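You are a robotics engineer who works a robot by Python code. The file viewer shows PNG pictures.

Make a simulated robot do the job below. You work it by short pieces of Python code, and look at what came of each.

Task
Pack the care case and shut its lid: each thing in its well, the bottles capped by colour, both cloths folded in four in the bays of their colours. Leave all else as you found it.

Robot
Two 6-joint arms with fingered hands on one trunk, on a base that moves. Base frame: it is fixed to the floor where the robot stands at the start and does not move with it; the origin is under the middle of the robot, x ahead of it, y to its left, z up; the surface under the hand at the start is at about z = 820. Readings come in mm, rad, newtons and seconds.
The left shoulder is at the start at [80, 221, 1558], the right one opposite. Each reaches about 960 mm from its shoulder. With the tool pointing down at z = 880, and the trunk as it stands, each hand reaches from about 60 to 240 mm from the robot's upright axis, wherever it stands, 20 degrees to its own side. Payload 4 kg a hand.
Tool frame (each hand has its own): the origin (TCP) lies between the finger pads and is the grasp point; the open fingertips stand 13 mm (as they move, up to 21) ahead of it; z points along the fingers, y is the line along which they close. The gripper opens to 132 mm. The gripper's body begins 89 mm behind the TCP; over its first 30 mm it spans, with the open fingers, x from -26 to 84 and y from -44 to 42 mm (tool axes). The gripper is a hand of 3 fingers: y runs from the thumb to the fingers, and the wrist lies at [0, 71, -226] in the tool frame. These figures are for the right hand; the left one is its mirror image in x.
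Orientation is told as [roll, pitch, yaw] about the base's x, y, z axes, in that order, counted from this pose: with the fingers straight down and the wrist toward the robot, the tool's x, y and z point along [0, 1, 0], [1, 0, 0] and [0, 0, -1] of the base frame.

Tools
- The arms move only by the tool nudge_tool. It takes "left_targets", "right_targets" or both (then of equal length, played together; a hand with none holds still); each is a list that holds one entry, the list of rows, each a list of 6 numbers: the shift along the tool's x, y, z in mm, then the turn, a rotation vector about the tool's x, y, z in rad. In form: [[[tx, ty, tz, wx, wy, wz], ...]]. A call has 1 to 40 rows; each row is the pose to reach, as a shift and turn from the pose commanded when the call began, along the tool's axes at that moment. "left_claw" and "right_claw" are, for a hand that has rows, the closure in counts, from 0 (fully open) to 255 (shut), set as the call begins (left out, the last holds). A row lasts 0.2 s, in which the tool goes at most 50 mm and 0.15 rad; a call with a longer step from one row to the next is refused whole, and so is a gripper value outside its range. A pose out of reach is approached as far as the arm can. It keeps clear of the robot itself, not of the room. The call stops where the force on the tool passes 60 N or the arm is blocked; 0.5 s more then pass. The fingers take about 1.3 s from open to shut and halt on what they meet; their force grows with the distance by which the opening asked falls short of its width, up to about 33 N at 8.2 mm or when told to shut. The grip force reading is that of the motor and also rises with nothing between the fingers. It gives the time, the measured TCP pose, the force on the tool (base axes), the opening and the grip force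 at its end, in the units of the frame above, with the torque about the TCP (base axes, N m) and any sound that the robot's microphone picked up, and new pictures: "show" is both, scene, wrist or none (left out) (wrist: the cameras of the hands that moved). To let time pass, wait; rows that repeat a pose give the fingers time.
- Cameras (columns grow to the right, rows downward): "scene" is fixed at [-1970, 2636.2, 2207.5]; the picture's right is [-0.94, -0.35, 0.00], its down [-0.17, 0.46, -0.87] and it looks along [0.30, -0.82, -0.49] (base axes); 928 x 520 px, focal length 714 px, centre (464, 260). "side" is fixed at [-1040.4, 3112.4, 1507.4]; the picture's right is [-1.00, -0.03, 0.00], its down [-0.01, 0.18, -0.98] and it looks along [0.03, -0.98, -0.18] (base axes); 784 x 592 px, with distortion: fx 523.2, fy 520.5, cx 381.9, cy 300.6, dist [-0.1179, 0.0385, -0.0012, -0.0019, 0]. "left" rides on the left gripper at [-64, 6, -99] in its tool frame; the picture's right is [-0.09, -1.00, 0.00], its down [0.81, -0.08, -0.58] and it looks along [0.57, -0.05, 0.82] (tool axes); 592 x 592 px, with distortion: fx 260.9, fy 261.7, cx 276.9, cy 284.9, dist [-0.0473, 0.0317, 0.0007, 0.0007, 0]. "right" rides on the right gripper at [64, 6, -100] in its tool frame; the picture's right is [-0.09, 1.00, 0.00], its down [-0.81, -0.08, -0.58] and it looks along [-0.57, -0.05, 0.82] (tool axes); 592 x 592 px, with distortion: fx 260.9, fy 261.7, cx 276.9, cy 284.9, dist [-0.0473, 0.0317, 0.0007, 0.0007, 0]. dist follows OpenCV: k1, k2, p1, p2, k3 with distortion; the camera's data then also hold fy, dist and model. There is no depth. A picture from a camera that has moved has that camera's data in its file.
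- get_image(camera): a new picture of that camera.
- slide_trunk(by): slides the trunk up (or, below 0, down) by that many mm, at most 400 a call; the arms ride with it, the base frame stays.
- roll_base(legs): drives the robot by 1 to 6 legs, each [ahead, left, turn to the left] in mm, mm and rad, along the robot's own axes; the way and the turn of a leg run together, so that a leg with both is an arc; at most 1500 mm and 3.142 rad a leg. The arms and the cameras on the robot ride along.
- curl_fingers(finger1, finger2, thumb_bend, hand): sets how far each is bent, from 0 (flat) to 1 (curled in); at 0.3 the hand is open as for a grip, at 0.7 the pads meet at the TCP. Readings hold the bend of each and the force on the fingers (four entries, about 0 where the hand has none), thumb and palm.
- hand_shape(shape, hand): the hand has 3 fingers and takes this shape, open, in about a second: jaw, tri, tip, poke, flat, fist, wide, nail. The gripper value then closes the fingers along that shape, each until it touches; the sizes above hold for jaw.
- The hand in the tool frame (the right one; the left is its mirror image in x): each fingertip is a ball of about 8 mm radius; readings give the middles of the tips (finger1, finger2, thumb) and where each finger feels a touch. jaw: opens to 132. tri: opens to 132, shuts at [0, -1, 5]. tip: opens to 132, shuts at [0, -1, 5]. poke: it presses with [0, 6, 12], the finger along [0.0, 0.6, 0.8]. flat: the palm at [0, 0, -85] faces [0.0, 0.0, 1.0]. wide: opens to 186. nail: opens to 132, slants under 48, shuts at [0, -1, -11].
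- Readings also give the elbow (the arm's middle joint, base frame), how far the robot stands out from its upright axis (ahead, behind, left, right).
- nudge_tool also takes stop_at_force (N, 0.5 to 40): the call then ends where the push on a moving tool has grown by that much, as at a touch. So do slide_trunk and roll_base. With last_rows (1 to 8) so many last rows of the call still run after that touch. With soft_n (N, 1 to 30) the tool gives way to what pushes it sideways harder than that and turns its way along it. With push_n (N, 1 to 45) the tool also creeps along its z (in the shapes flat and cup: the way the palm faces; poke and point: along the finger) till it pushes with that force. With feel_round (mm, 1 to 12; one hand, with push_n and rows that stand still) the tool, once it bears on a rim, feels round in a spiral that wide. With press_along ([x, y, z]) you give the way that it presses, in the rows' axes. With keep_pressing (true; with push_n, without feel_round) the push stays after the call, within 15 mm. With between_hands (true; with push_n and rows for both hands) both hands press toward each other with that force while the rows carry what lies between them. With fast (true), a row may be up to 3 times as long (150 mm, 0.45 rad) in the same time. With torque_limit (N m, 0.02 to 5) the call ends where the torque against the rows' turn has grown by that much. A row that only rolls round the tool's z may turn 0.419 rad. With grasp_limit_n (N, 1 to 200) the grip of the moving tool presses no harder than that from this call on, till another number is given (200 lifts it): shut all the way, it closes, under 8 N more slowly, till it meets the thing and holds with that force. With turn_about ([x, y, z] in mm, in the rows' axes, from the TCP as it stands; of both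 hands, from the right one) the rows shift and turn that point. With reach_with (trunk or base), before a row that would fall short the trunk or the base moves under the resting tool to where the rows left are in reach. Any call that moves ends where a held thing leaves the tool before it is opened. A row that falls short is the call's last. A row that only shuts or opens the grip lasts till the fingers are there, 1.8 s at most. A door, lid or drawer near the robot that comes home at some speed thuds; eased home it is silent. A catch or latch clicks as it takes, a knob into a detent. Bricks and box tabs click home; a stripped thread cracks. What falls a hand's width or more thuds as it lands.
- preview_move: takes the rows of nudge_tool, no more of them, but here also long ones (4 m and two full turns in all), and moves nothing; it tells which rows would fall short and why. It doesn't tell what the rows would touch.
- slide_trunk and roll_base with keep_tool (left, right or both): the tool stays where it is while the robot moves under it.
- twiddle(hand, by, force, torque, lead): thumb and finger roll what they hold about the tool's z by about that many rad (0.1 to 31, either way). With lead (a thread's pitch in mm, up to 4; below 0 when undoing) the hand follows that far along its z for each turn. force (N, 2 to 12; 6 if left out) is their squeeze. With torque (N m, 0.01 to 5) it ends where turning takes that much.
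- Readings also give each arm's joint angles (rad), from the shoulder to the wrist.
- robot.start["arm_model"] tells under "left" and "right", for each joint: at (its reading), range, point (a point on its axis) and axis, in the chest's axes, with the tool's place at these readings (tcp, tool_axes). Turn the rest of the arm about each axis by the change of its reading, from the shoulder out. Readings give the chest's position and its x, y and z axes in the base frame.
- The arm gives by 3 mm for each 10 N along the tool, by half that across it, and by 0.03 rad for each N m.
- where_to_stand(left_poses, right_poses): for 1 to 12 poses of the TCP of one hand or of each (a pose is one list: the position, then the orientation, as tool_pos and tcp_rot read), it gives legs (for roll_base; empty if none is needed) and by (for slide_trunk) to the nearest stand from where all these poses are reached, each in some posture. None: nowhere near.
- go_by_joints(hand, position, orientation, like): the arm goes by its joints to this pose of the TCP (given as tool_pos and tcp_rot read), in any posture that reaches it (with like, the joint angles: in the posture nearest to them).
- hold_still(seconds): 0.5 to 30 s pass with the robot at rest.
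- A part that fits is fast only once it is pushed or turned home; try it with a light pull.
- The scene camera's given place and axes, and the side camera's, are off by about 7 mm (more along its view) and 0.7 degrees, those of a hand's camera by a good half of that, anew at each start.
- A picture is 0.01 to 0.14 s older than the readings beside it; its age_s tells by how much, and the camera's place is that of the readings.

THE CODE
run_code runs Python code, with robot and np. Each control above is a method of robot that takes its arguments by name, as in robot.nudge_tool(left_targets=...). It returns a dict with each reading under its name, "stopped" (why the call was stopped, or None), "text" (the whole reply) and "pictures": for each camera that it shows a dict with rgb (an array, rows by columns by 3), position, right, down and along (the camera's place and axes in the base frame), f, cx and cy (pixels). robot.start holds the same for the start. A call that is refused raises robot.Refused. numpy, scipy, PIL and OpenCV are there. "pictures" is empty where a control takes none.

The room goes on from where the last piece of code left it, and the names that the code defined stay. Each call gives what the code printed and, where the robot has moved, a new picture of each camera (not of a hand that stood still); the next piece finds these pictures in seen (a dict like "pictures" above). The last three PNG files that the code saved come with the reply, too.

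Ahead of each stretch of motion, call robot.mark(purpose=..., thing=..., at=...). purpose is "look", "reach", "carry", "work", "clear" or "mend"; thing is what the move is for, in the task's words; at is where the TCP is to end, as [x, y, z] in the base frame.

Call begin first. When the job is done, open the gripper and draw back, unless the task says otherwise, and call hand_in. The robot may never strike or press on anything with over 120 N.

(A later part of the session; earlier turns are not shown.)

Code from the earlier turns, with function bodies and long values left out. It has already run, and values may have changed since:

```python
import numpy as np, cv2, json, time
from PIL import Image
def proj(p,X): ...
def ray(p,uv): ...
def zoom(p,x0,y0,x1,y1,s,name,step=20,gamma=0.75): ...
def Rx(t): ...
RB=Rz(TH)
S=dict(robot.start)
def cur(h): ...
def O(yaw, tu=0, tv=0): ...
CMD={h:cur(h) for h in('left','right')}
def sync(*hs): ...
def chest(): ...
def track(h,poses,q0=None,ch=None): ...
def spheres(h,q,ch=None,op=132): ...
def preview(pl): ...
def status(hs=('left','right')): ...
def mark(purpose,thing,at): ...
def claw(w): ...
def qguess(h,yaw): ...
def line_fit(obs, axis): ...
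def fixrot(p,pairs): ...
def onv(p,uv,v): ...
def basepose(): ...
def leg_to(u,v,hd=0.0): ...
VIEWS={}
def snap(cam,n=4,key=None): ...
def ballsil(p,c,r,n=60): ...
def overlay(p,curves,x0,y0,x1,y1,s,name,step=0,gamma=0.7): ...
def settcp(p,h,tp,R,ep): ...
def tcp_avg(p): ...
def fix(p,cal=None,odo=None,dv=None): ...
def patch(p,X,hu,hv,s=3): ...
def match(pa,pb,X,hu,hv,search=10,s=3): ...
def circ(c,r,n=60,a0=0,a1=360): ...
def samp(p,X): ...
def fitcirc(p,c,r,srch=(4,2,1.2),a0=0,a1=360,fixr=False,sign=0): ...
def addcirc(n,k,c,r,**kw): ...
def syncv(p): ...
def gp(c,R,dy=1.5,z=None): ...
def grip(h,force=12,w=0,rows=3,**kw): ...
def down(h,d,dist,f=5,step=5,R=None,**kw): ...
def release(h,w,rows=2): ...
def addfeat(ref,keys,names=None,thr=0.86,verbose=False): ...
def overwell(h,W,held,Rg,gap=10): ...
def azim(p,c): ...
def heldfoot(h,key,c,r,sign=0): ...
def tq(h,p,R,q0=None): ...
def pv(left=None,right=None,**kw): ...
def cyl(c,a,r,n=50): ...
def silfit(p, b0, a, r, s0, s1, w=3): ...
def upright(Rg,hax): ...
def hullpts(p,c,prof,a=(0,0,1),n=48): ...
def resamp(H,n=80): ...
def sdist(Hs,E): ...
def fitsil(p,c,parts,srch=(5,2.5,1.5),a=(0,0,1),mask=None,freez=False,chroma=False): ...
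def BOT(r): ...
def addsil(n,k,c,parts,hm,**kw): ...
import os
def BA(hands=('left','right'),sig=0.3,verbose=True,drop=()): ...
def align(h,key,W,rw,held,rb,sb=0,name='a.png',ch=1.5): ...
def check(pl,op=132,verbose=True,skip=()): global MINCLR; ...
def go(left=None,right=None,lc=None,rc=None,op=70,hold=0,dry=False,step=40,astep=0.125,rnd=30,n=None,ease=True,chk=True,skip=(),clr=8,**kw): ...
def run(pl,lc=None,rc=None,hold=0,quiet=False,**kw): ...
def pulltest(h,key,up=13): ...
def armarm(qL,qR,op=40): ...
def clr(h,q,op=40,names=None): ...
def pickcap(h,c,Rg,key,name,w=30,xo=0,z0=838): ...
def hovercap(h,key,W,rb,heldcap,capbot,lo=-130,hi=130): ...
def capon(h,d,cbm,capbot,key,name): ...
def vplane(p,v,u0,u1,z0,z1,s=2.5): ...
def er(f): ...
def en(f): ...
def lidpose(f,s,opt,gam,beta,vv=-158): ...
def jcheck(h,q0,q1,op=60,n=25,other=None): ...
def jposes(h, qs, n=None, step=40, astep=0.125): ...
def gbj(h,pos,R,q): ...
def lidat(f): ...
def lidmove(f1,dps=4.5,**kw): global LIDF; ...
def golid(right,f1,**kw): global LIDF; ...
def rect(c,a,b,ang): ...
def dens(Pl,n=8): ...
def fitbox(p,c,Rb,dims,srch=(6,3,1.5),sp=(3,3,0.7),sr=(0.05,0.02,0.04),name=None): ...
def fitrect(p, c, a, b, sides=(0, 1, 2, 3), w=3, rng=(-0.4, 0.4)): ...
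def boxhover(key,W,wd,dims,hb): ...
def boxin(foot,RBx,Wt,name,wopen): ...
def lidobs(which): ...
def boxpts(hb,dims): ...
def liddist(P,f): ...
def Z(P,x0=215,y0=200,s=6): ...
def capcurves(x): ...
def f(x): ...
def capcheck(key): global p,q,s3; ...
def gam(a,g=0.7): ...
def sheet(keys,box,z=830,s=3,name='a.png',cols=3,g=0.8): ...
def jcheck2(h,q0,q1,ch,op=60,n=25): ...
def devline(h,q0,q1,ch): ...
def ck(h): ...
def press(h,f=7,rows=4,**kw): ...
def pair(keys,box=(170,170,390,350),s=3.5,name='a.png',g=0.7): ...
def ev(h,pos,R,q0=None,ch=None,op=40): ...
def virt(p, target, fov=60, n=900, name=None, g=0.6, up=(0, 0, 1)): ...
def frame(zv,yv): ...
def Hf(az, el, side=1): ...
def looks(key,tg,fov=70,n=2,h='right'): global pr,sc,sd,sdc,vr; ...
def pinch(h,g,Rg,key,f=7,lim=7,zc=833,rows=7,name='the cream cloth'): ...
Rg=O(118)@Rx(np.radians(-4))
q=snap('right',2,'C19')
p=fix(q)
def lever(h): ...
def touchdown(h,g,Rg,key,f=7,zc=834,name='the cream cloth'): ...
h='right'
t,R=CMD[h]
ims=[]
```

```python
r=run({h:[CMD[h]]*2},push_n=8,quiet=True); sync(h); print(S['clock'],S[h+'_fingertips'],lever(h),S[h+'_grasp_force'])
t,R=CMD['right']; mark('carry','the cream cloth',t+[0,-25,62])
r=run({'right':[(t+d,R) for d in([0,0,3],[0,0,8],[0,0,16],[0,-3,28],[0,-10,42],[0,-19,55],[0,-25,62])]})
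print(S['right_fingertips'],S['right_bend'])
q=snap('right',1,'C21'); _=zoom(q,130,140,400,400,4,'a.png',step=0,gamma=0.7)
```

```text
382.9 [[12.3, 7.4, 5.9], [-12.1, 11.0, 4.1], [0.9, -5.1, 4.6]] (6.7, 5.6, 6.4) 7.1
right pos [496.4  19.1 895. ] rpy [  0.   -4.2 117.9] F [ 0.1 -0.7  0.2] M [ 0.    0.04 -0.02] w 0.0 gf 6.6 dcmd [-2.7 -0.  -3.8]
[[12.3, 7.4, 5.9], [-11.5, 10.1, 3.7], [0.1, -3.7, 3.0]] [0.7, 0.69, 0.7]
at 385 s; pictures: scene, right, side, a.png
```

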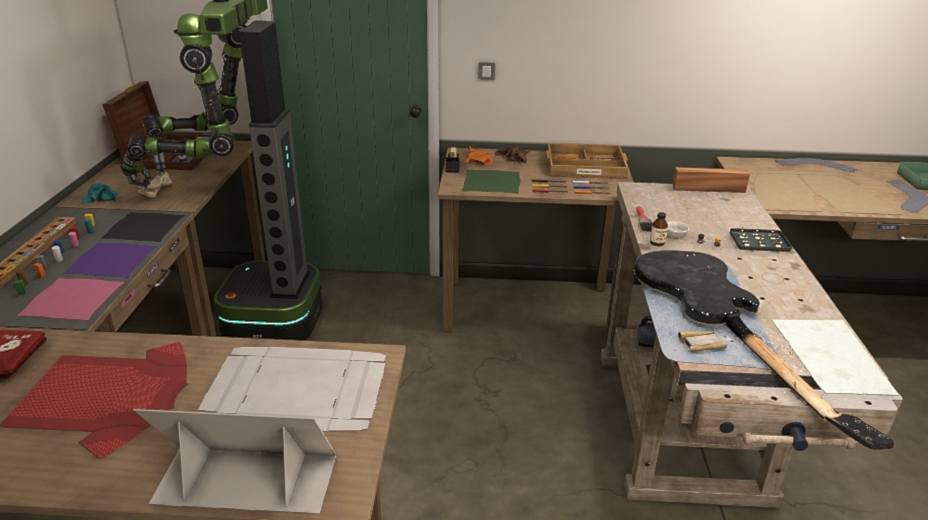

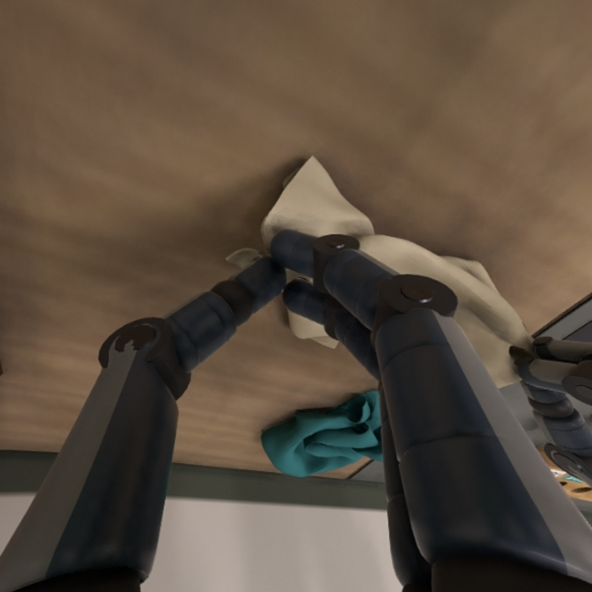

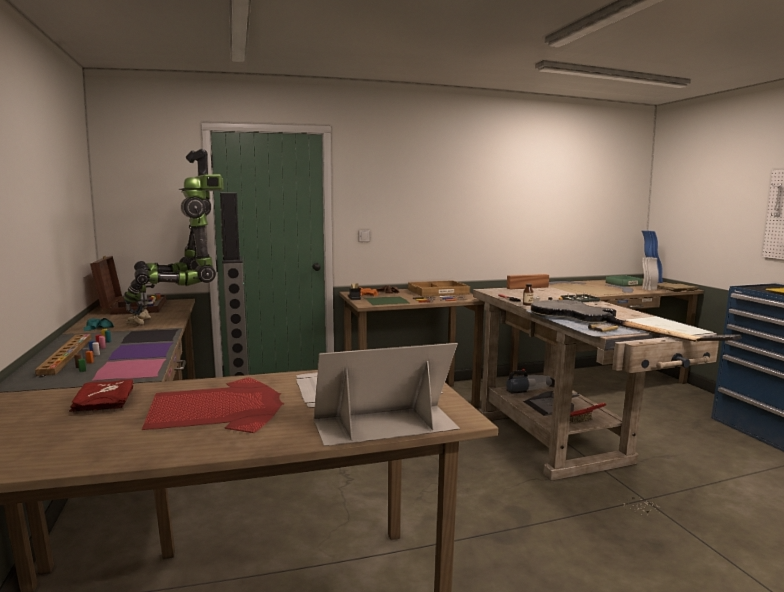

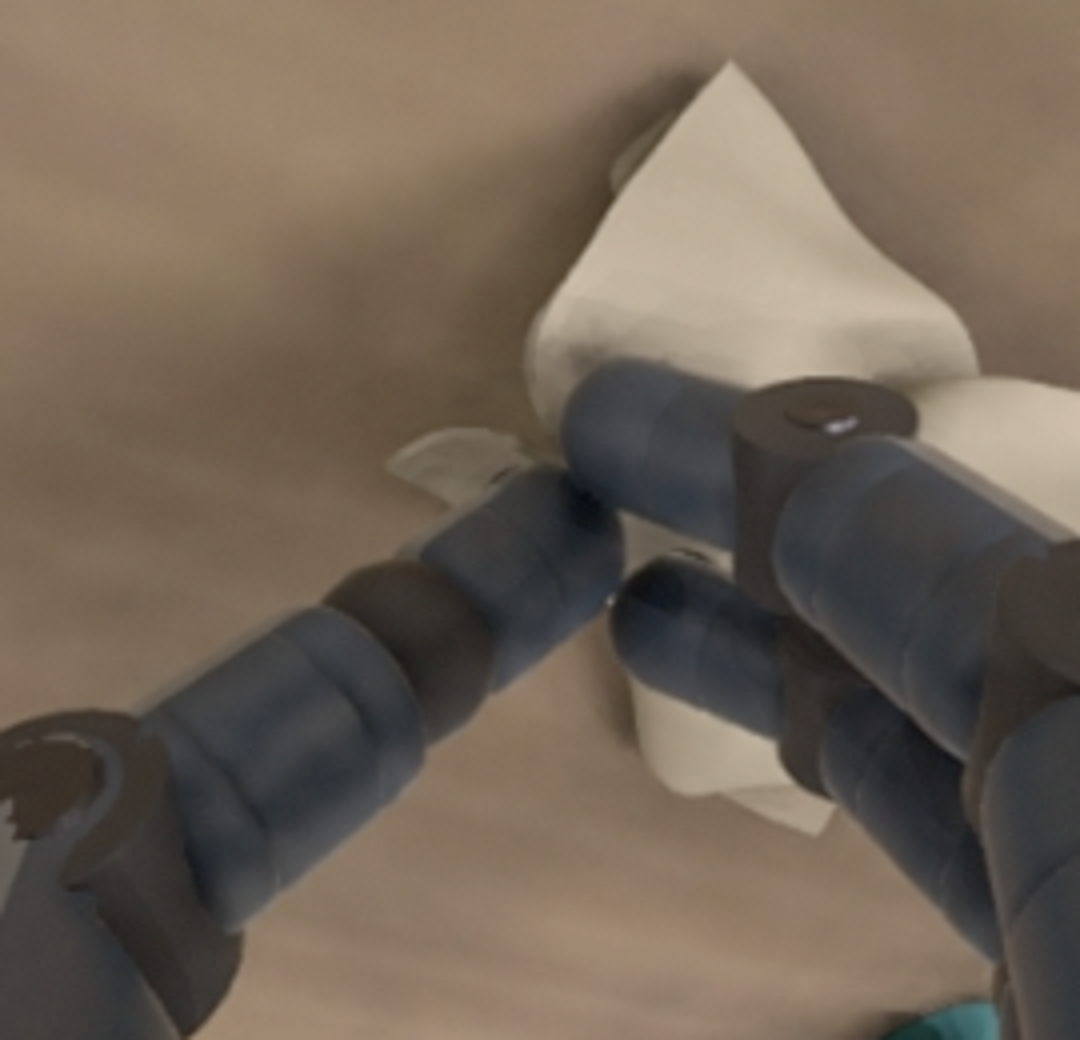

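```python
mark('carry','the cream cloth',[550,50,1100])
def gaps(h):
    T=np.array(S[h+'_fingertips']); return (T[:2,1]-T[2,1]).round(1)
r=go(left=[([550,150,1105],O(-150,12,-14))],right=[([550,-45,1105],O(145,12,14))],op=10,step=22,astep=0.08)
if r:
    print(gaps('left'),gaps('right'))
    snap('right',2,'C22r'); snap('left',2,'C22l'); sd=snap('side',2); sc=snap('scene',2)
    A=np.array(zoom(sd,100,250,170,335,10,'t.png',step=0,gamma=0.55)); Bq=np.array(zoom(sc,105,105,175,190,10,'t.png',step=0,gamma=0.6))
    Image.fromarray(np.hstack([A,Bq])).save('a.png'); os.remove('t.png')
```

```text
left 13 rows; ikerr 0.000 margin 0.18 dq 0.05 qend [-0.1  -0.04  2.39 -0.2  -1.56 -2.51] {}
right 13 rows; ikerr 0.000 margin 0.16 dq 0.08 qend [-0.55  0.1   2.23 -0.53 -1.7  -2.14] {}
left pos [ 549.   149.8 1102.5] rpy [  17.8    3.8 -150.9] F [-0.5 -0.8  0.1] M [-0.01 -0.02 -0.01] w 0.0 gf 7.1 dcmd [-1.  -0.2 -2.5]
right pos [ 549.5  -45.3 1102.9] rpy [-18.1   1.9 146.3] F [-1.5  1.1 -0.1] M [-0.02  0.01  0.  ] w 0.0 gf 7.3 dcmd [-0.5 -0.3 -2.1]
[10.8 11.4] [ 7.3 12.2]
at 389 s; pictures: scene, right, left, side, a.png
```

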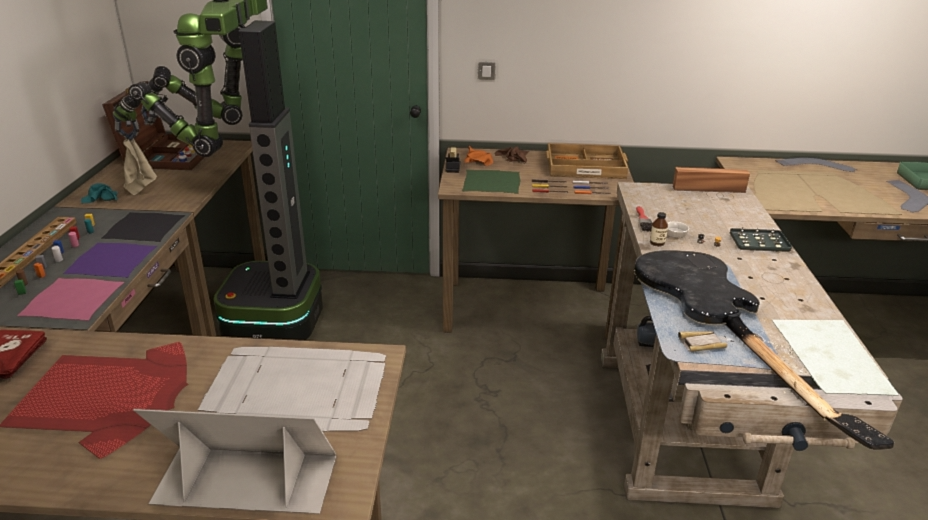

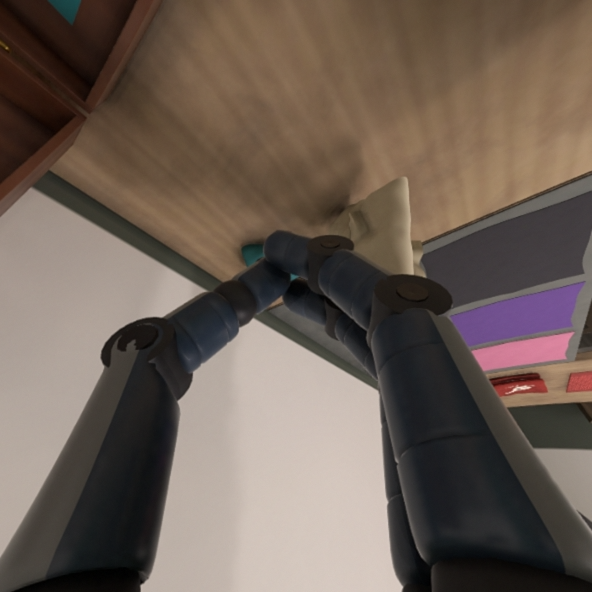

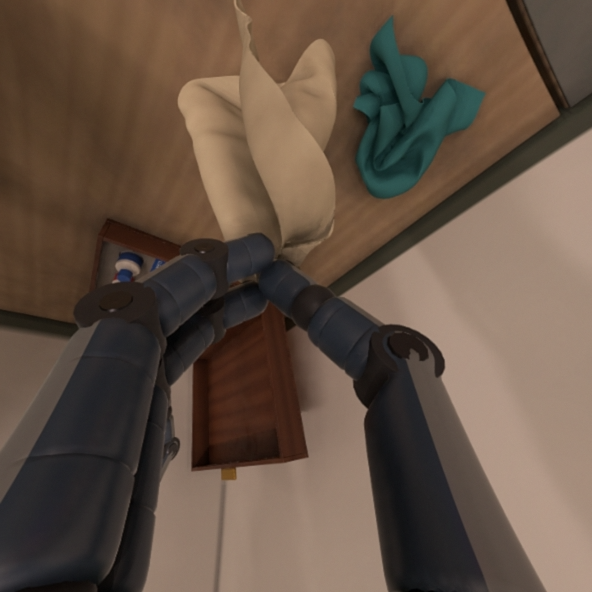

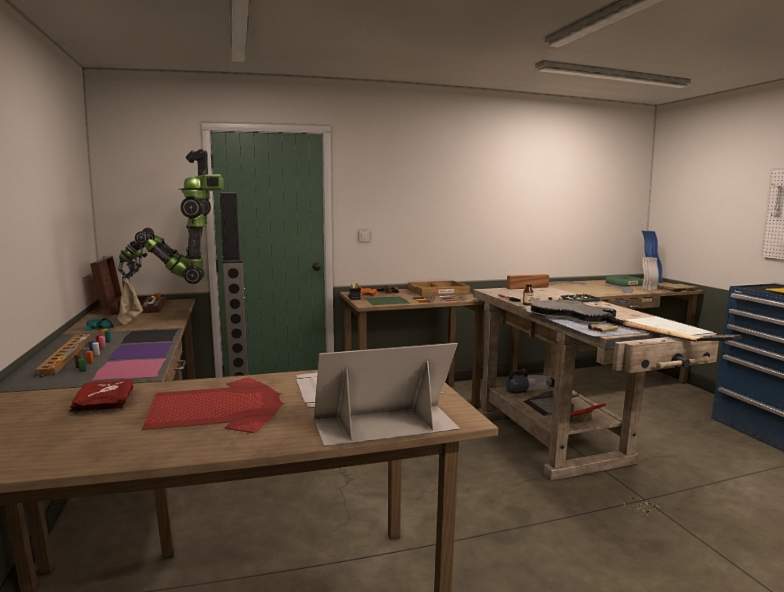

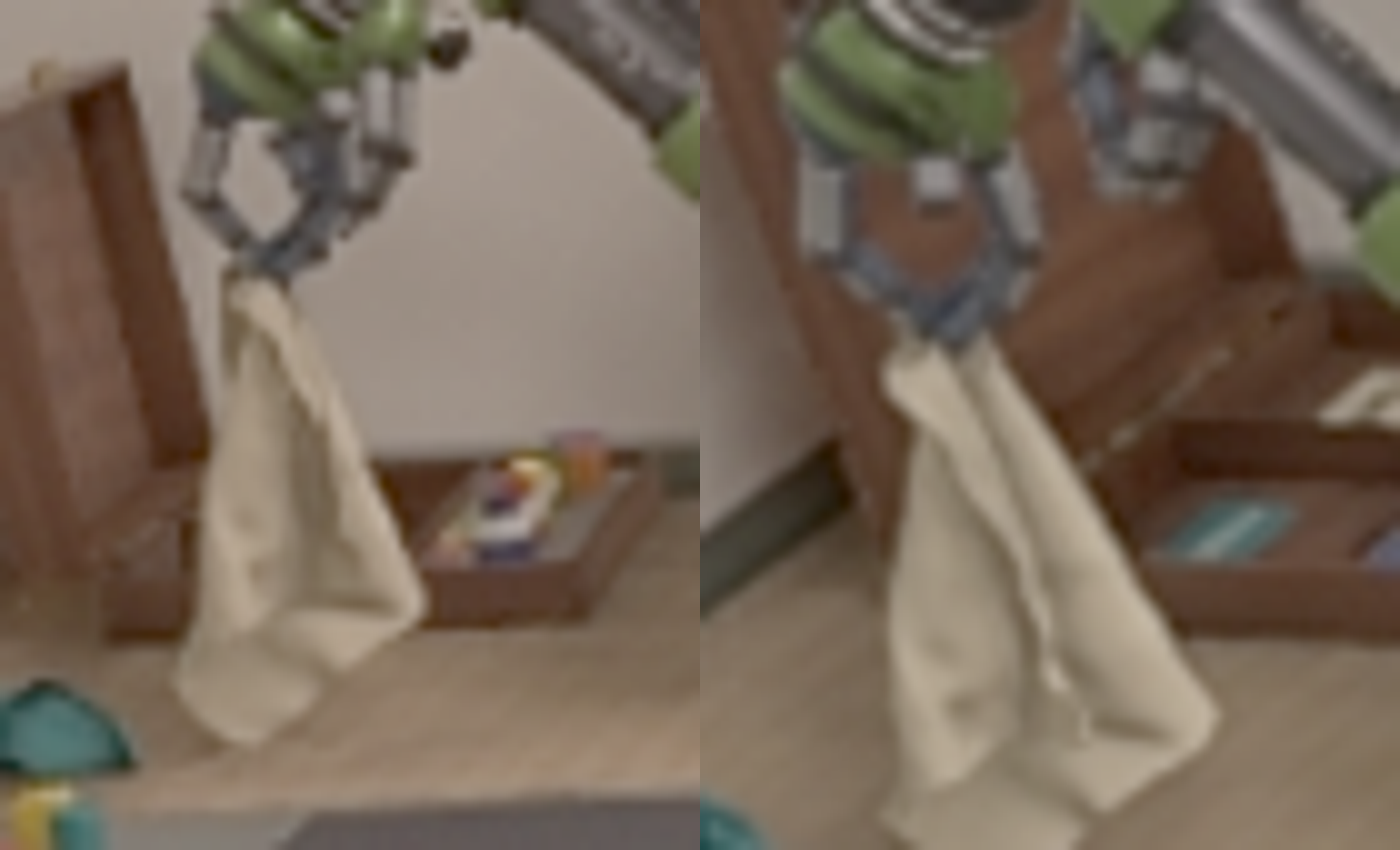

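```python
mark('mend','the cream cloth',[520,-70,960])
r=go(left=[([550,130,1140],O(-155,10,-6))],right=[([515,-70,965],Hf(74,44))],rc=claw(70),op=70,step=30,astep=0.1)
if r:
    print(gaps('left')); looks('C23',[540,120,1000],fov=65)
    q=snap('left',1,'C23l'); sc=snap('scene',2); _=zoom(sc,110,120,170,200,11,'c.png',step=5,gamma=0.6)
```

```text
left 8 rows; ikerr 0.000 margin 0.16 dq 0.03 qend [-0.25  0.07  2.4  -0.37 -1.71 -2.6 ] {}
right 8 rows; ikerr 0.000 margin 0.31 dq 0.16 qend [-0.14 -0.34  2.05  0.36 -0.75 -2.55] {}
left pos [ 549.3  128.5 1136.1] rpy [   9.5    6.5 -154.5] F [-0.  -1.4  0.2] M [0.01 0.02 0.  ] w 0.0 gf 7.5 dcmd [-0.7 -1.5 -3.9]
right pos [513.6 -71.8 960.6] rpy [-46.    0.1 164.2] F [ 0.1 -0.1  0.3] M [ 0.03  0.   -0.03] w 69.1 gf 0.0 dcmd [-1.4 -1.8 -4.4]
[10.8 11.4]
at 392 s; pictures: scene, right, left, side, a.png, b.png, c.png
```

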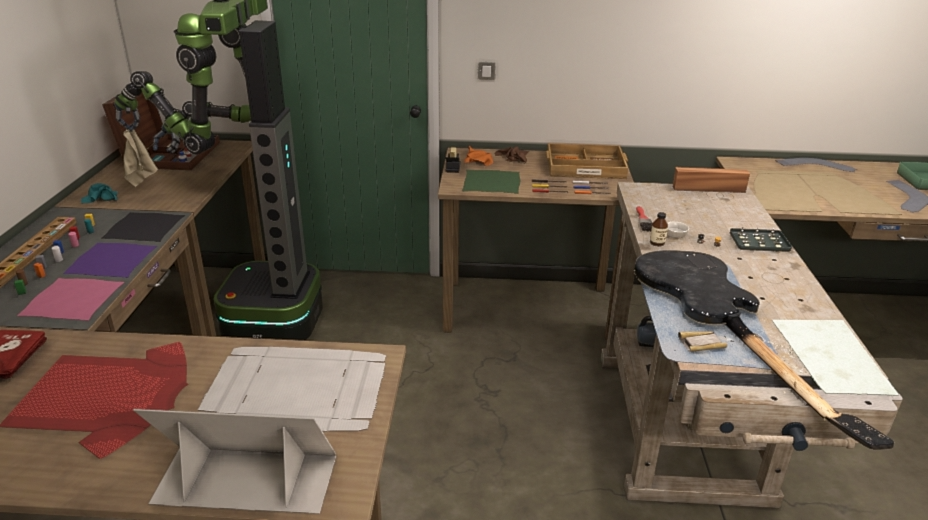

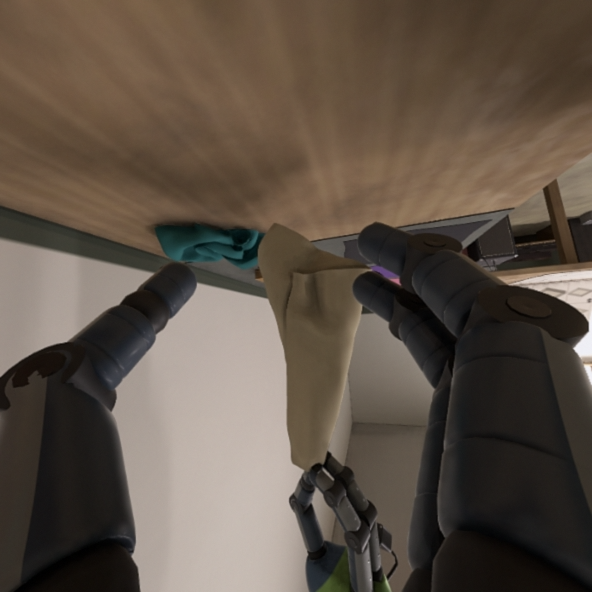

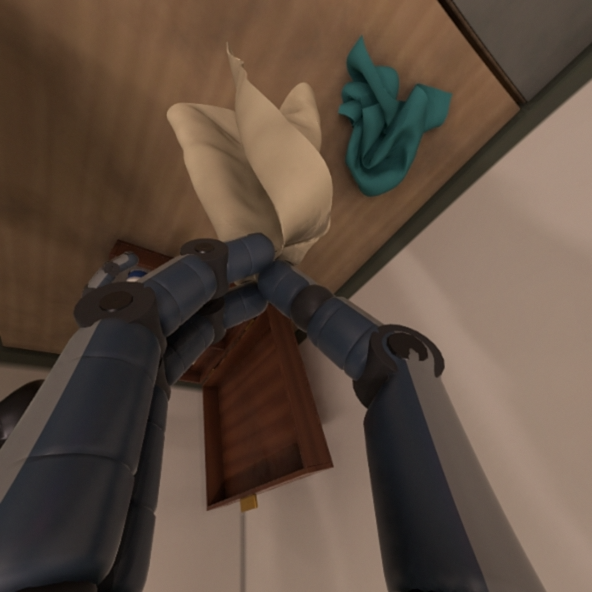

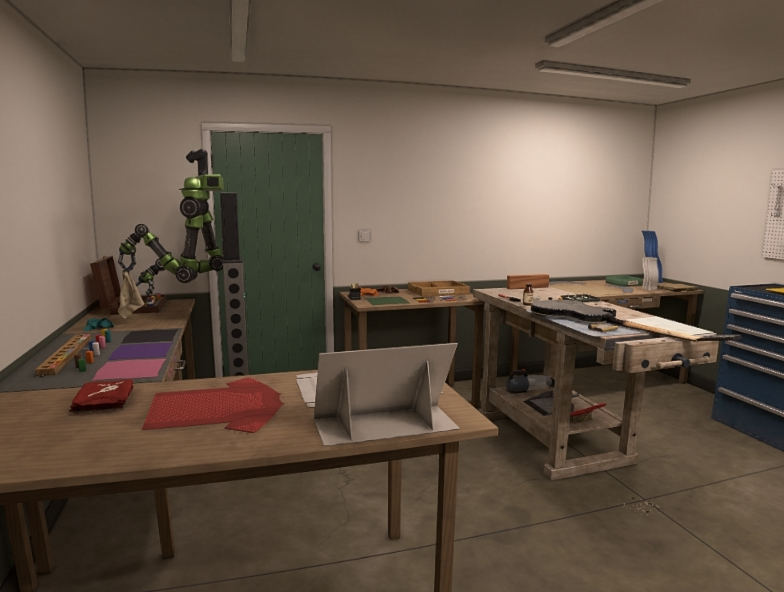

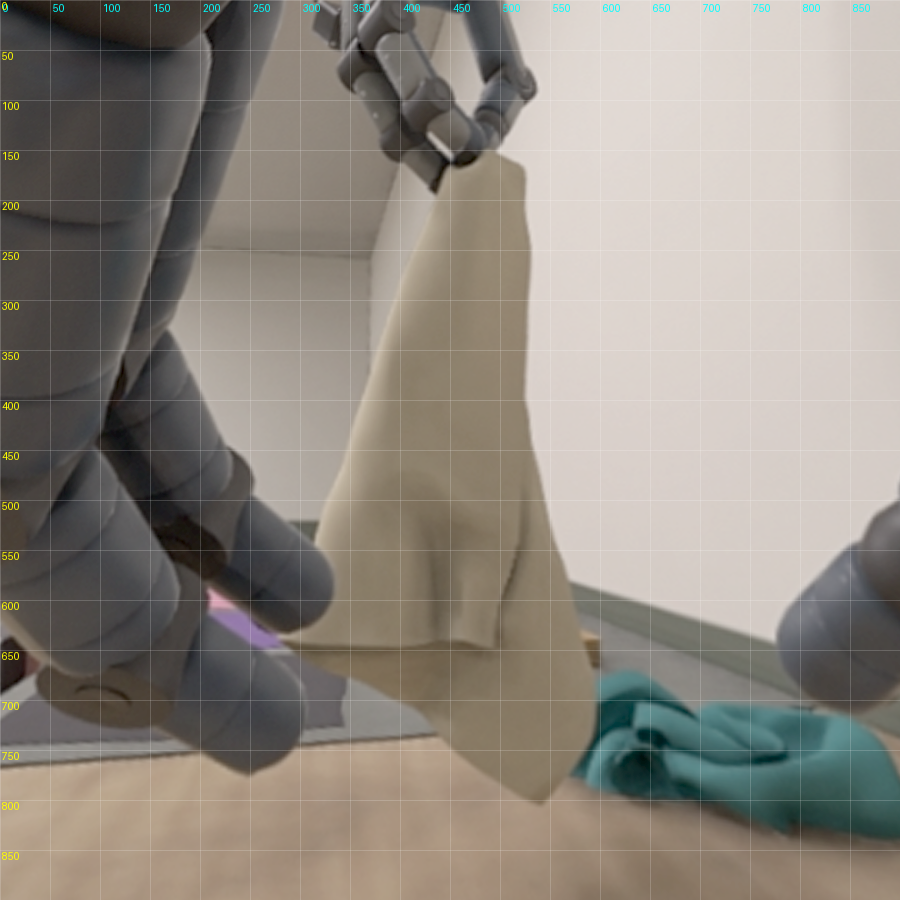

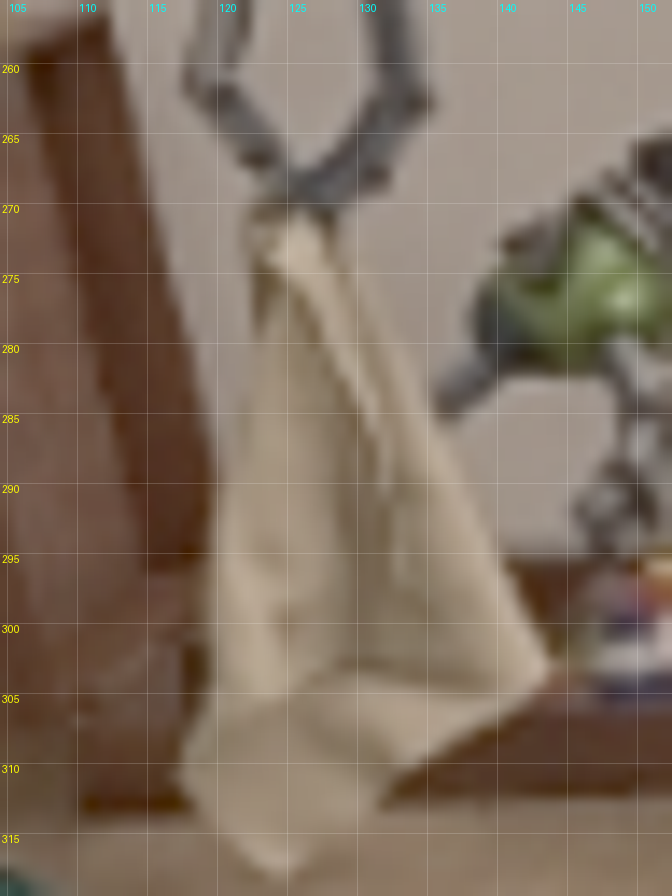

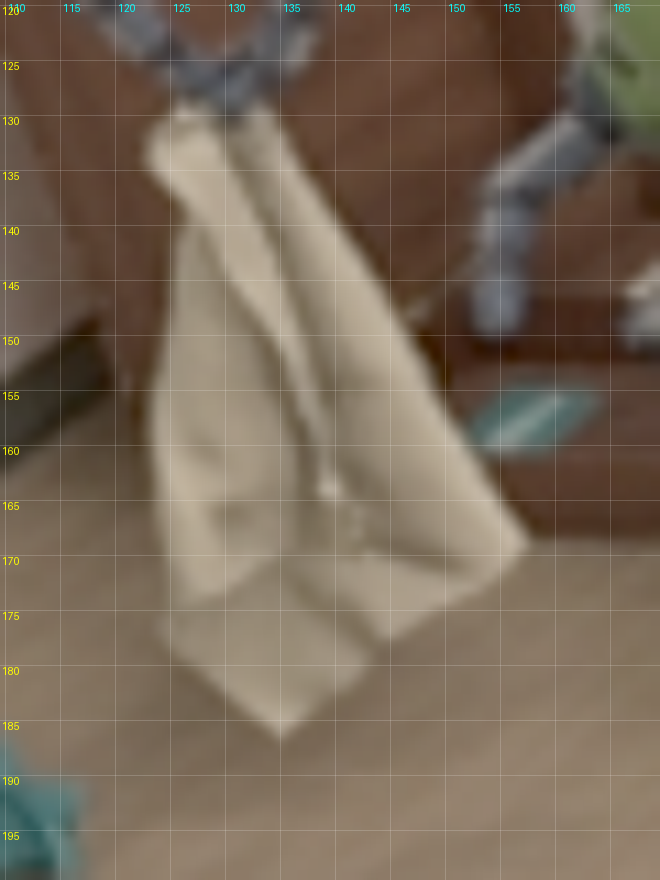

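```python
mark('carry','the cream cloth',[510,192,903])
wl=[([522,150,1098],O(-160,4,-6)),([520,85,1035],O(-162,0,-6)),([520,78,1010],O(-162,0,-6)),([515,130,975],O(-158,0,-14)),([510,192,903],O(-150,0,-30))]
wr=[([500,-110,975],O(150,3,22)),([500,-90,960],O(135,0,6)),([503,-15,915],O(122))]
r=go(left=wl,right=wr,rc=claw(42),op=45,step=22,astep=0.08,rnd=14)
if r:
    print(gaps('left')); q=snap('right',2,'C24r'); sheet(['C24r'],(420,620,-50,150),z=821,s=4.5,cols=1)
```

```text
left 18 rows; ikerr 0.000 margin 0.17 dq 0.08 qend [ 0.25 -0.19  1.91  0.26 -1.17 -2.74] {}
right 18 rows; ikerr 0.000 margin 0.17 dq 0.10 qend [-0.74  0.13  1.63 -0.71 -1.83 -1.56] {}
left pos [510.  191.7 899.4] rpy [  26.1  -14.2 -153. ] F [-0.9 -0.3 -1.1] M [0.02 0.03 0.03] w 0.0 gf 7.2 dcmd [ 0.  -0.3 -3.6]
right pos [499.9 -15.9 911.6] rpy [ -0.1   0.1 122.2] F [ 0.2  0.6 -0.6] M [-0.04  0.01  0.05] w 42.3 gf 0.2 dcmd [-3.1 -0.9 -3.4]
[ 7.5 10.9]
at 396 s; pictures: scene, right, left, side, a.png
```

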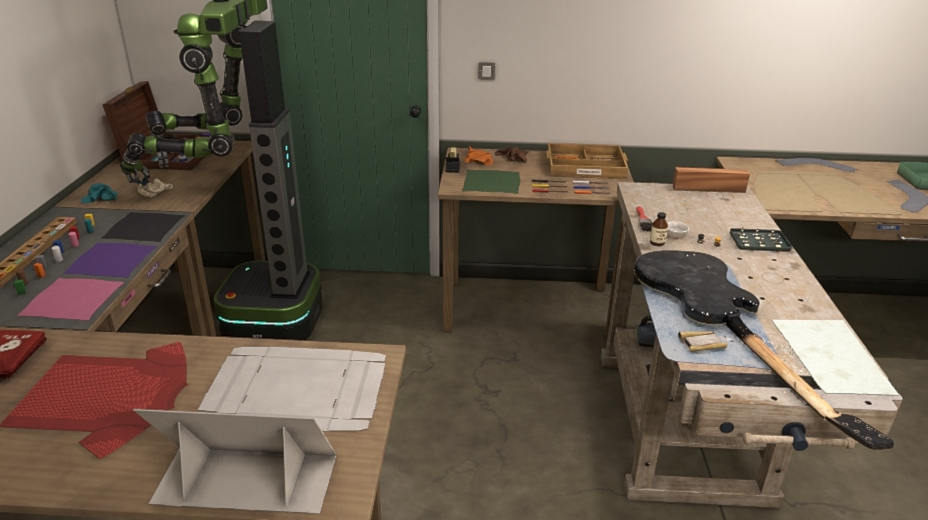

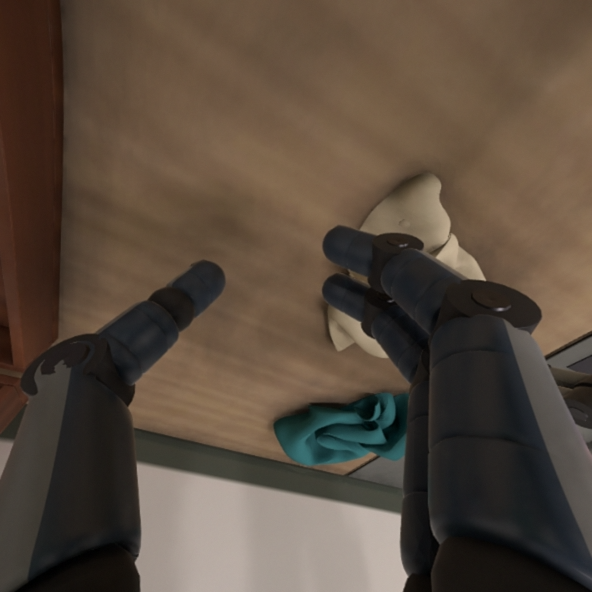

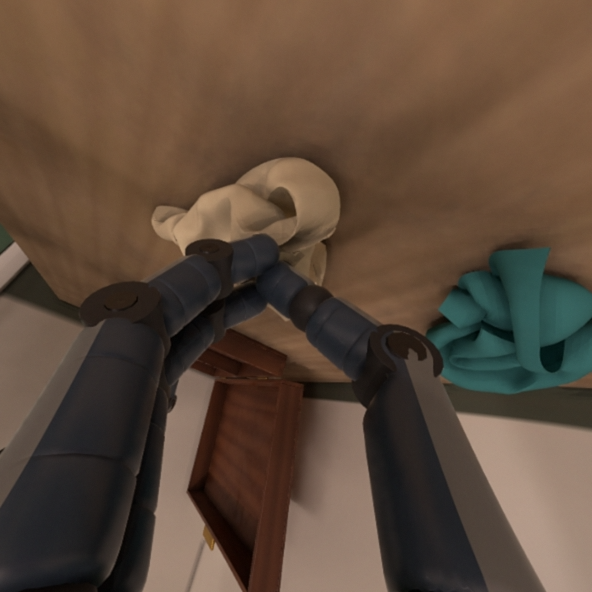

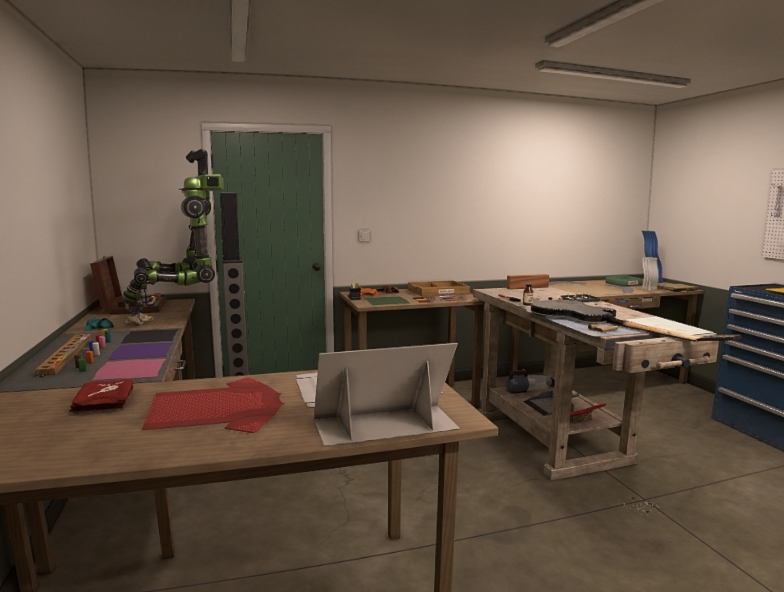

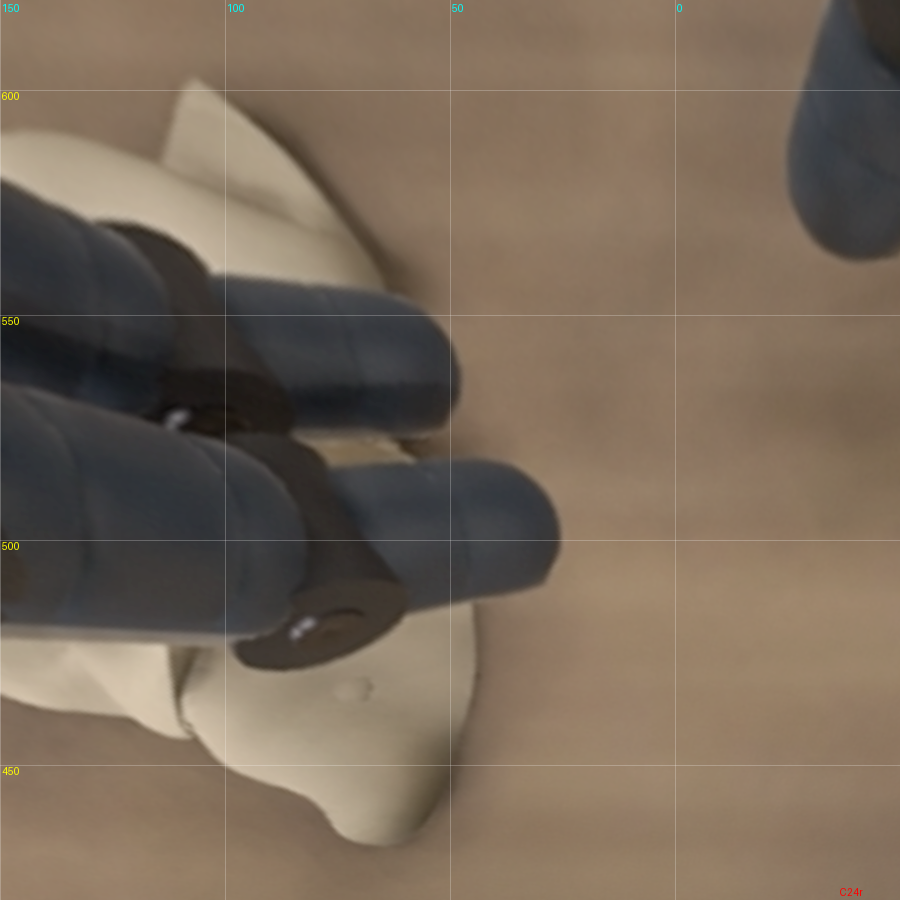

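```python
mark('look','the cream cloth',[490,190,955])
r=go(left=[([490,190,955],O(-150,0,-4))],lc=claw(100),op=100,step=25)
if r:
    q=snap('left',3,'C25l'); sheet(['C25l'],(400,640,10,250),z=825,s=4.2,cols=1)
```

```text
left 6 rows; ikerr 0.000 margin 0.31 dq 0.13 qend [-0.11 -0.25  2.15 -0.34 -1.34 -2.5 ] {}
 arm-arm (20, 'wrist', 'wrist', 5)
left pos [488.4 190.  950.9] rpy [   3.2   -1.8 -149.6] F [ 0.3 -0.5 -0.4] M [ 0.01 -0.01 -0.03] w 98.9 gf 0.1 dcmd [-1.6 -0.  -4.1]
at 398 s; pictures: scene, left, side, a.png
```

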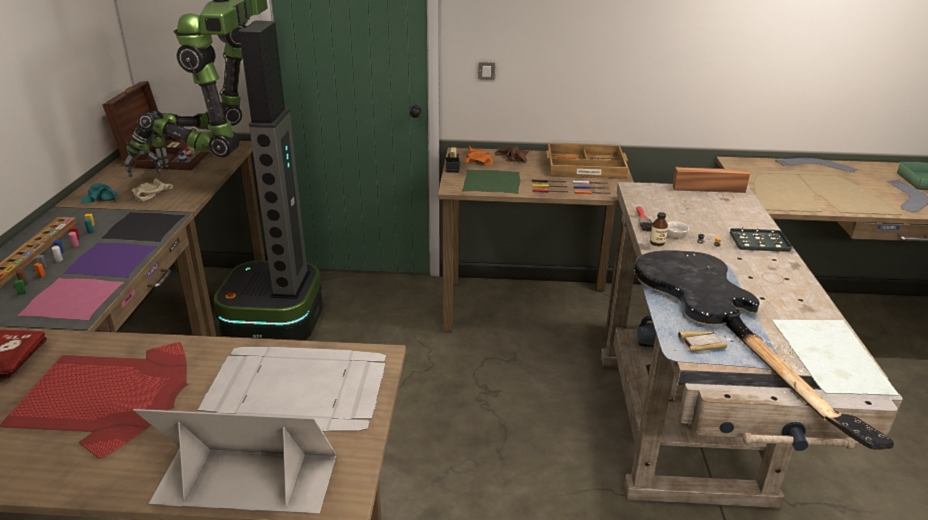

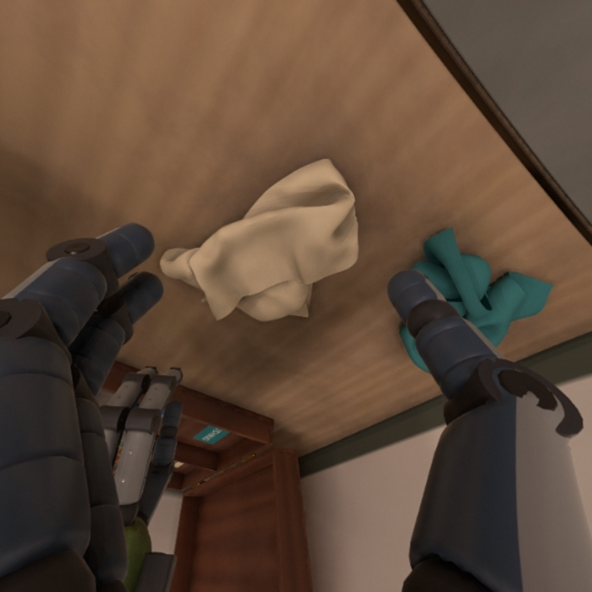

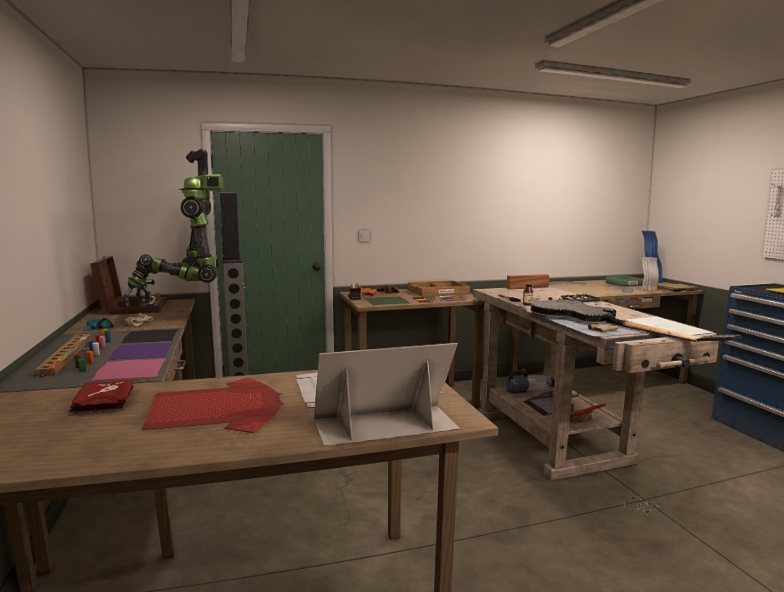

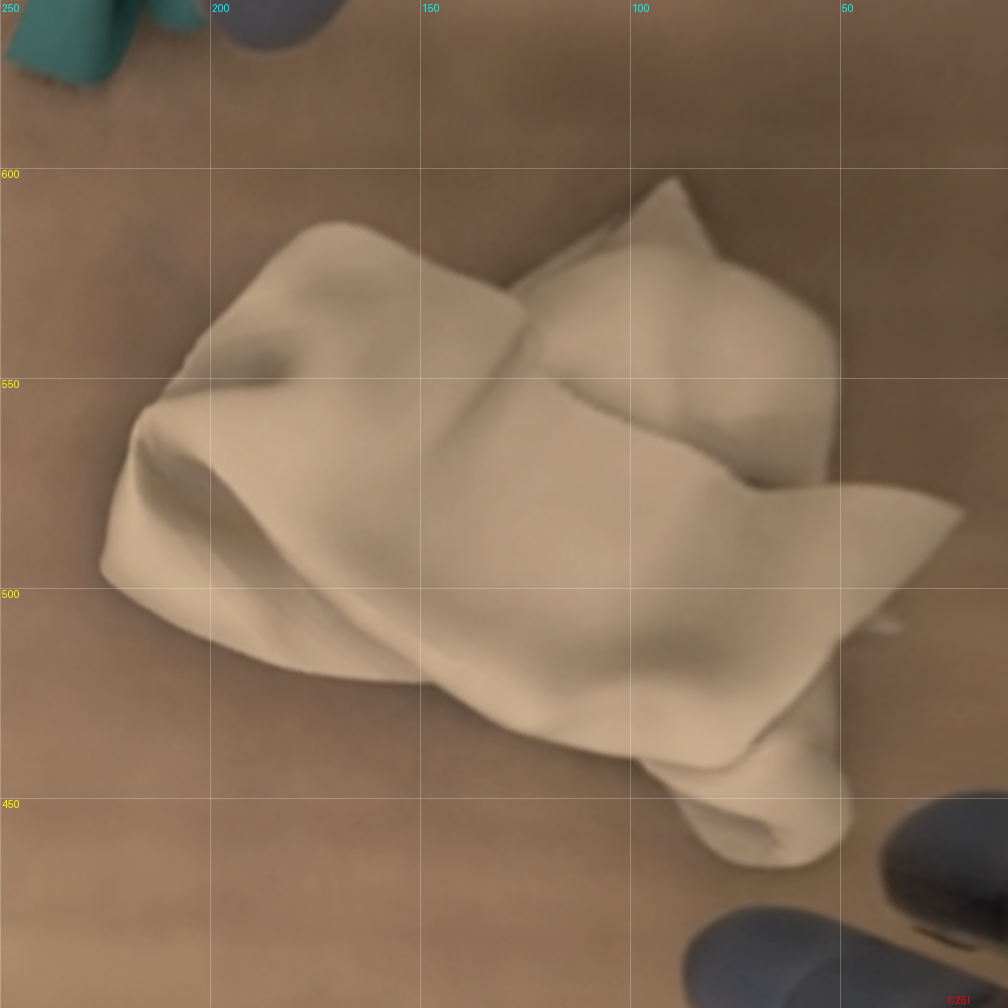

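```python
mark('reach','the cream cloth',[508,-20,885])
r=go(right=[([508,-22,888],O(98,0,42))],rc=claw(70),op=70,step=25,astep=0.11,clr=4)
if r:
    q=snap('right',3,'C26r'); pr=fix(q); pL=fix(VIEWS['C25l'])
    d=ray(pL,(217.5,320.5))[0]; P=np.array([pL['position']+d*(z-pL['position'][2])/d[2] for z in(820,830,840,850,860,870)]); print(P.round(0),proj(pr,P).round(0))
    _=overlay(pr,[proj(pr,P)],180,150,440,410,4,'a.png',step=20,gamma=0.6)
```

```text
right 10 rows; ikerr 0.000 margin 0.18 dq 0.08 qend [-0.33 -0.03  1.71  0.01 -1.58 -1.35] {'bench': (28, 'fing', 9)}
 arm-arm (32, 'wrist', 'wrist', 0)
right pos [506.5 -23.3 885.7] rpy [ -7.2 -41.5 101. ] F [ 0.  -0.5 -0.1] M [-0.05 -0.   -0.02] w 68.7 gf 0.1 dcmd [-1.5 -1.3 -2.3]
[[521.  15. 820.]
 [518.  26. 830.]
 [515.  37. 840.]
 [511.  47. 850.]
 [508.  58. 860.]
 [505.  69. 870.]] [[252. 236.]
 [274. 233.]
 [296. 230.]
 [319. 227.]
 [342. 224.]
 [365. 221.]]
at 400 s; pictures: scene, right, side, a.png
```

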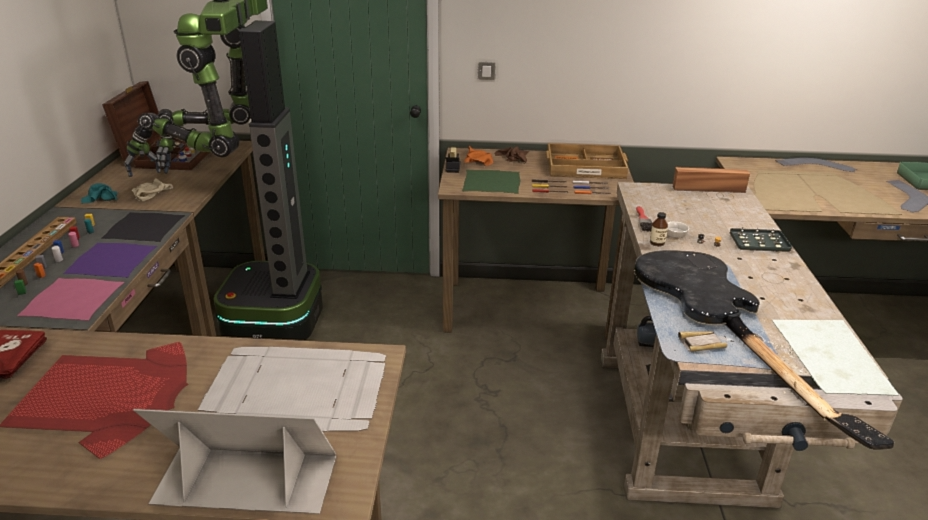

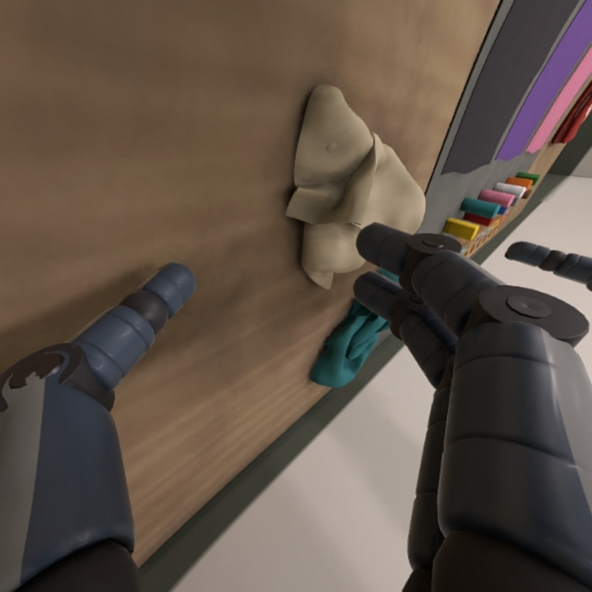

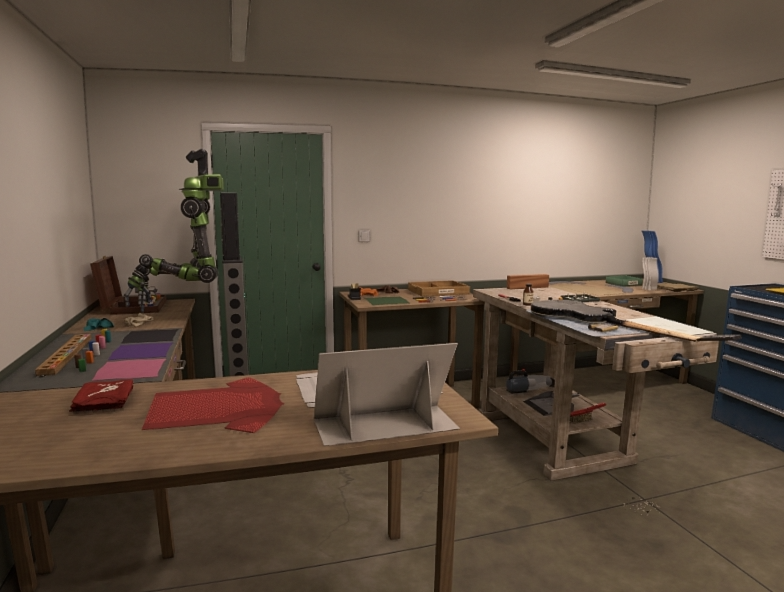

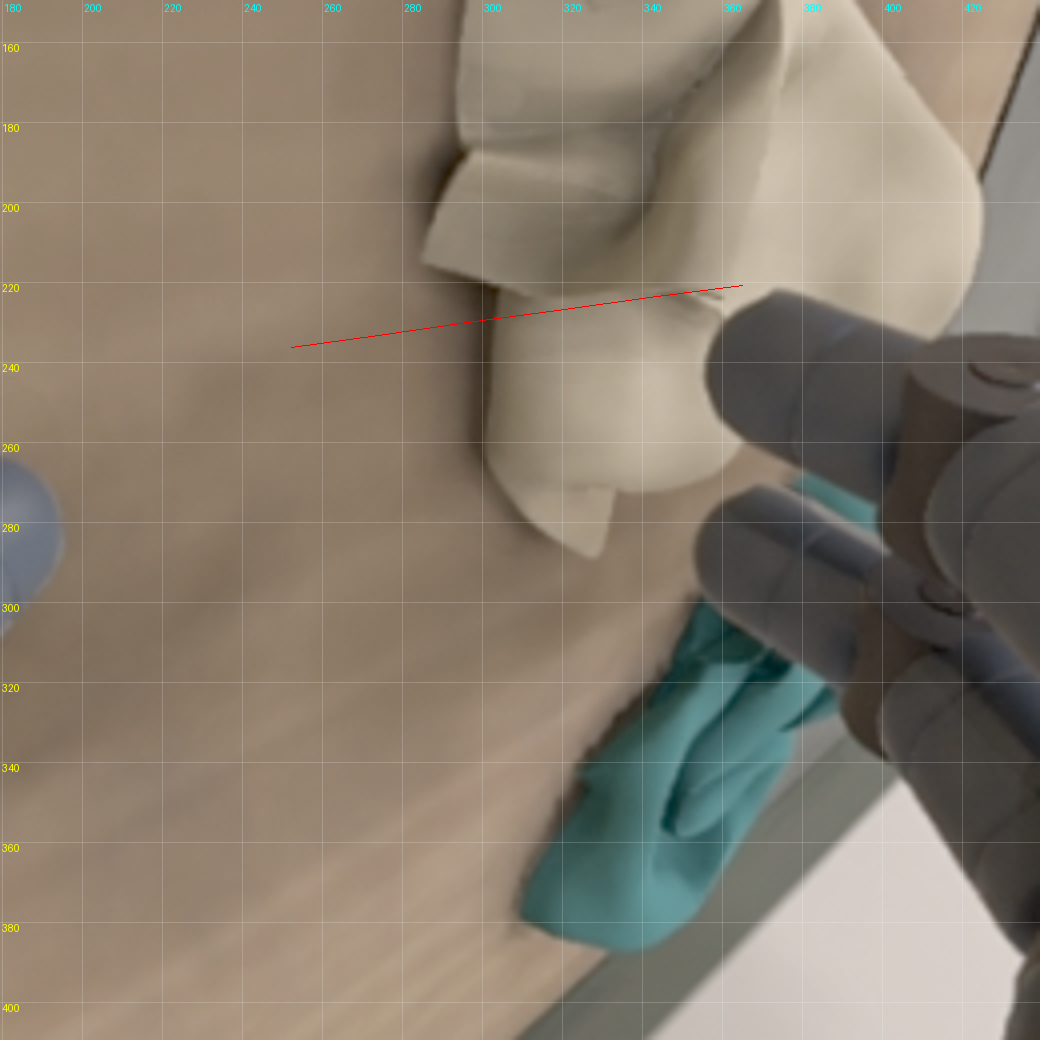

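```python
snap('right',6,'C26r'); pr=fix(VIEWS['C26r']); vr=virt(pr,[500,75,845],48,1000,'a.png',g=0.7)
snap('left',6,'C26l'); pL=fix(VIEWS['C26l']); vl=virt(pL,[505,115,845],50,1000,'b.png',g=0.8,up=(1,0,0))
```

```text
at 400 s; pictures: a.png, b.png
```

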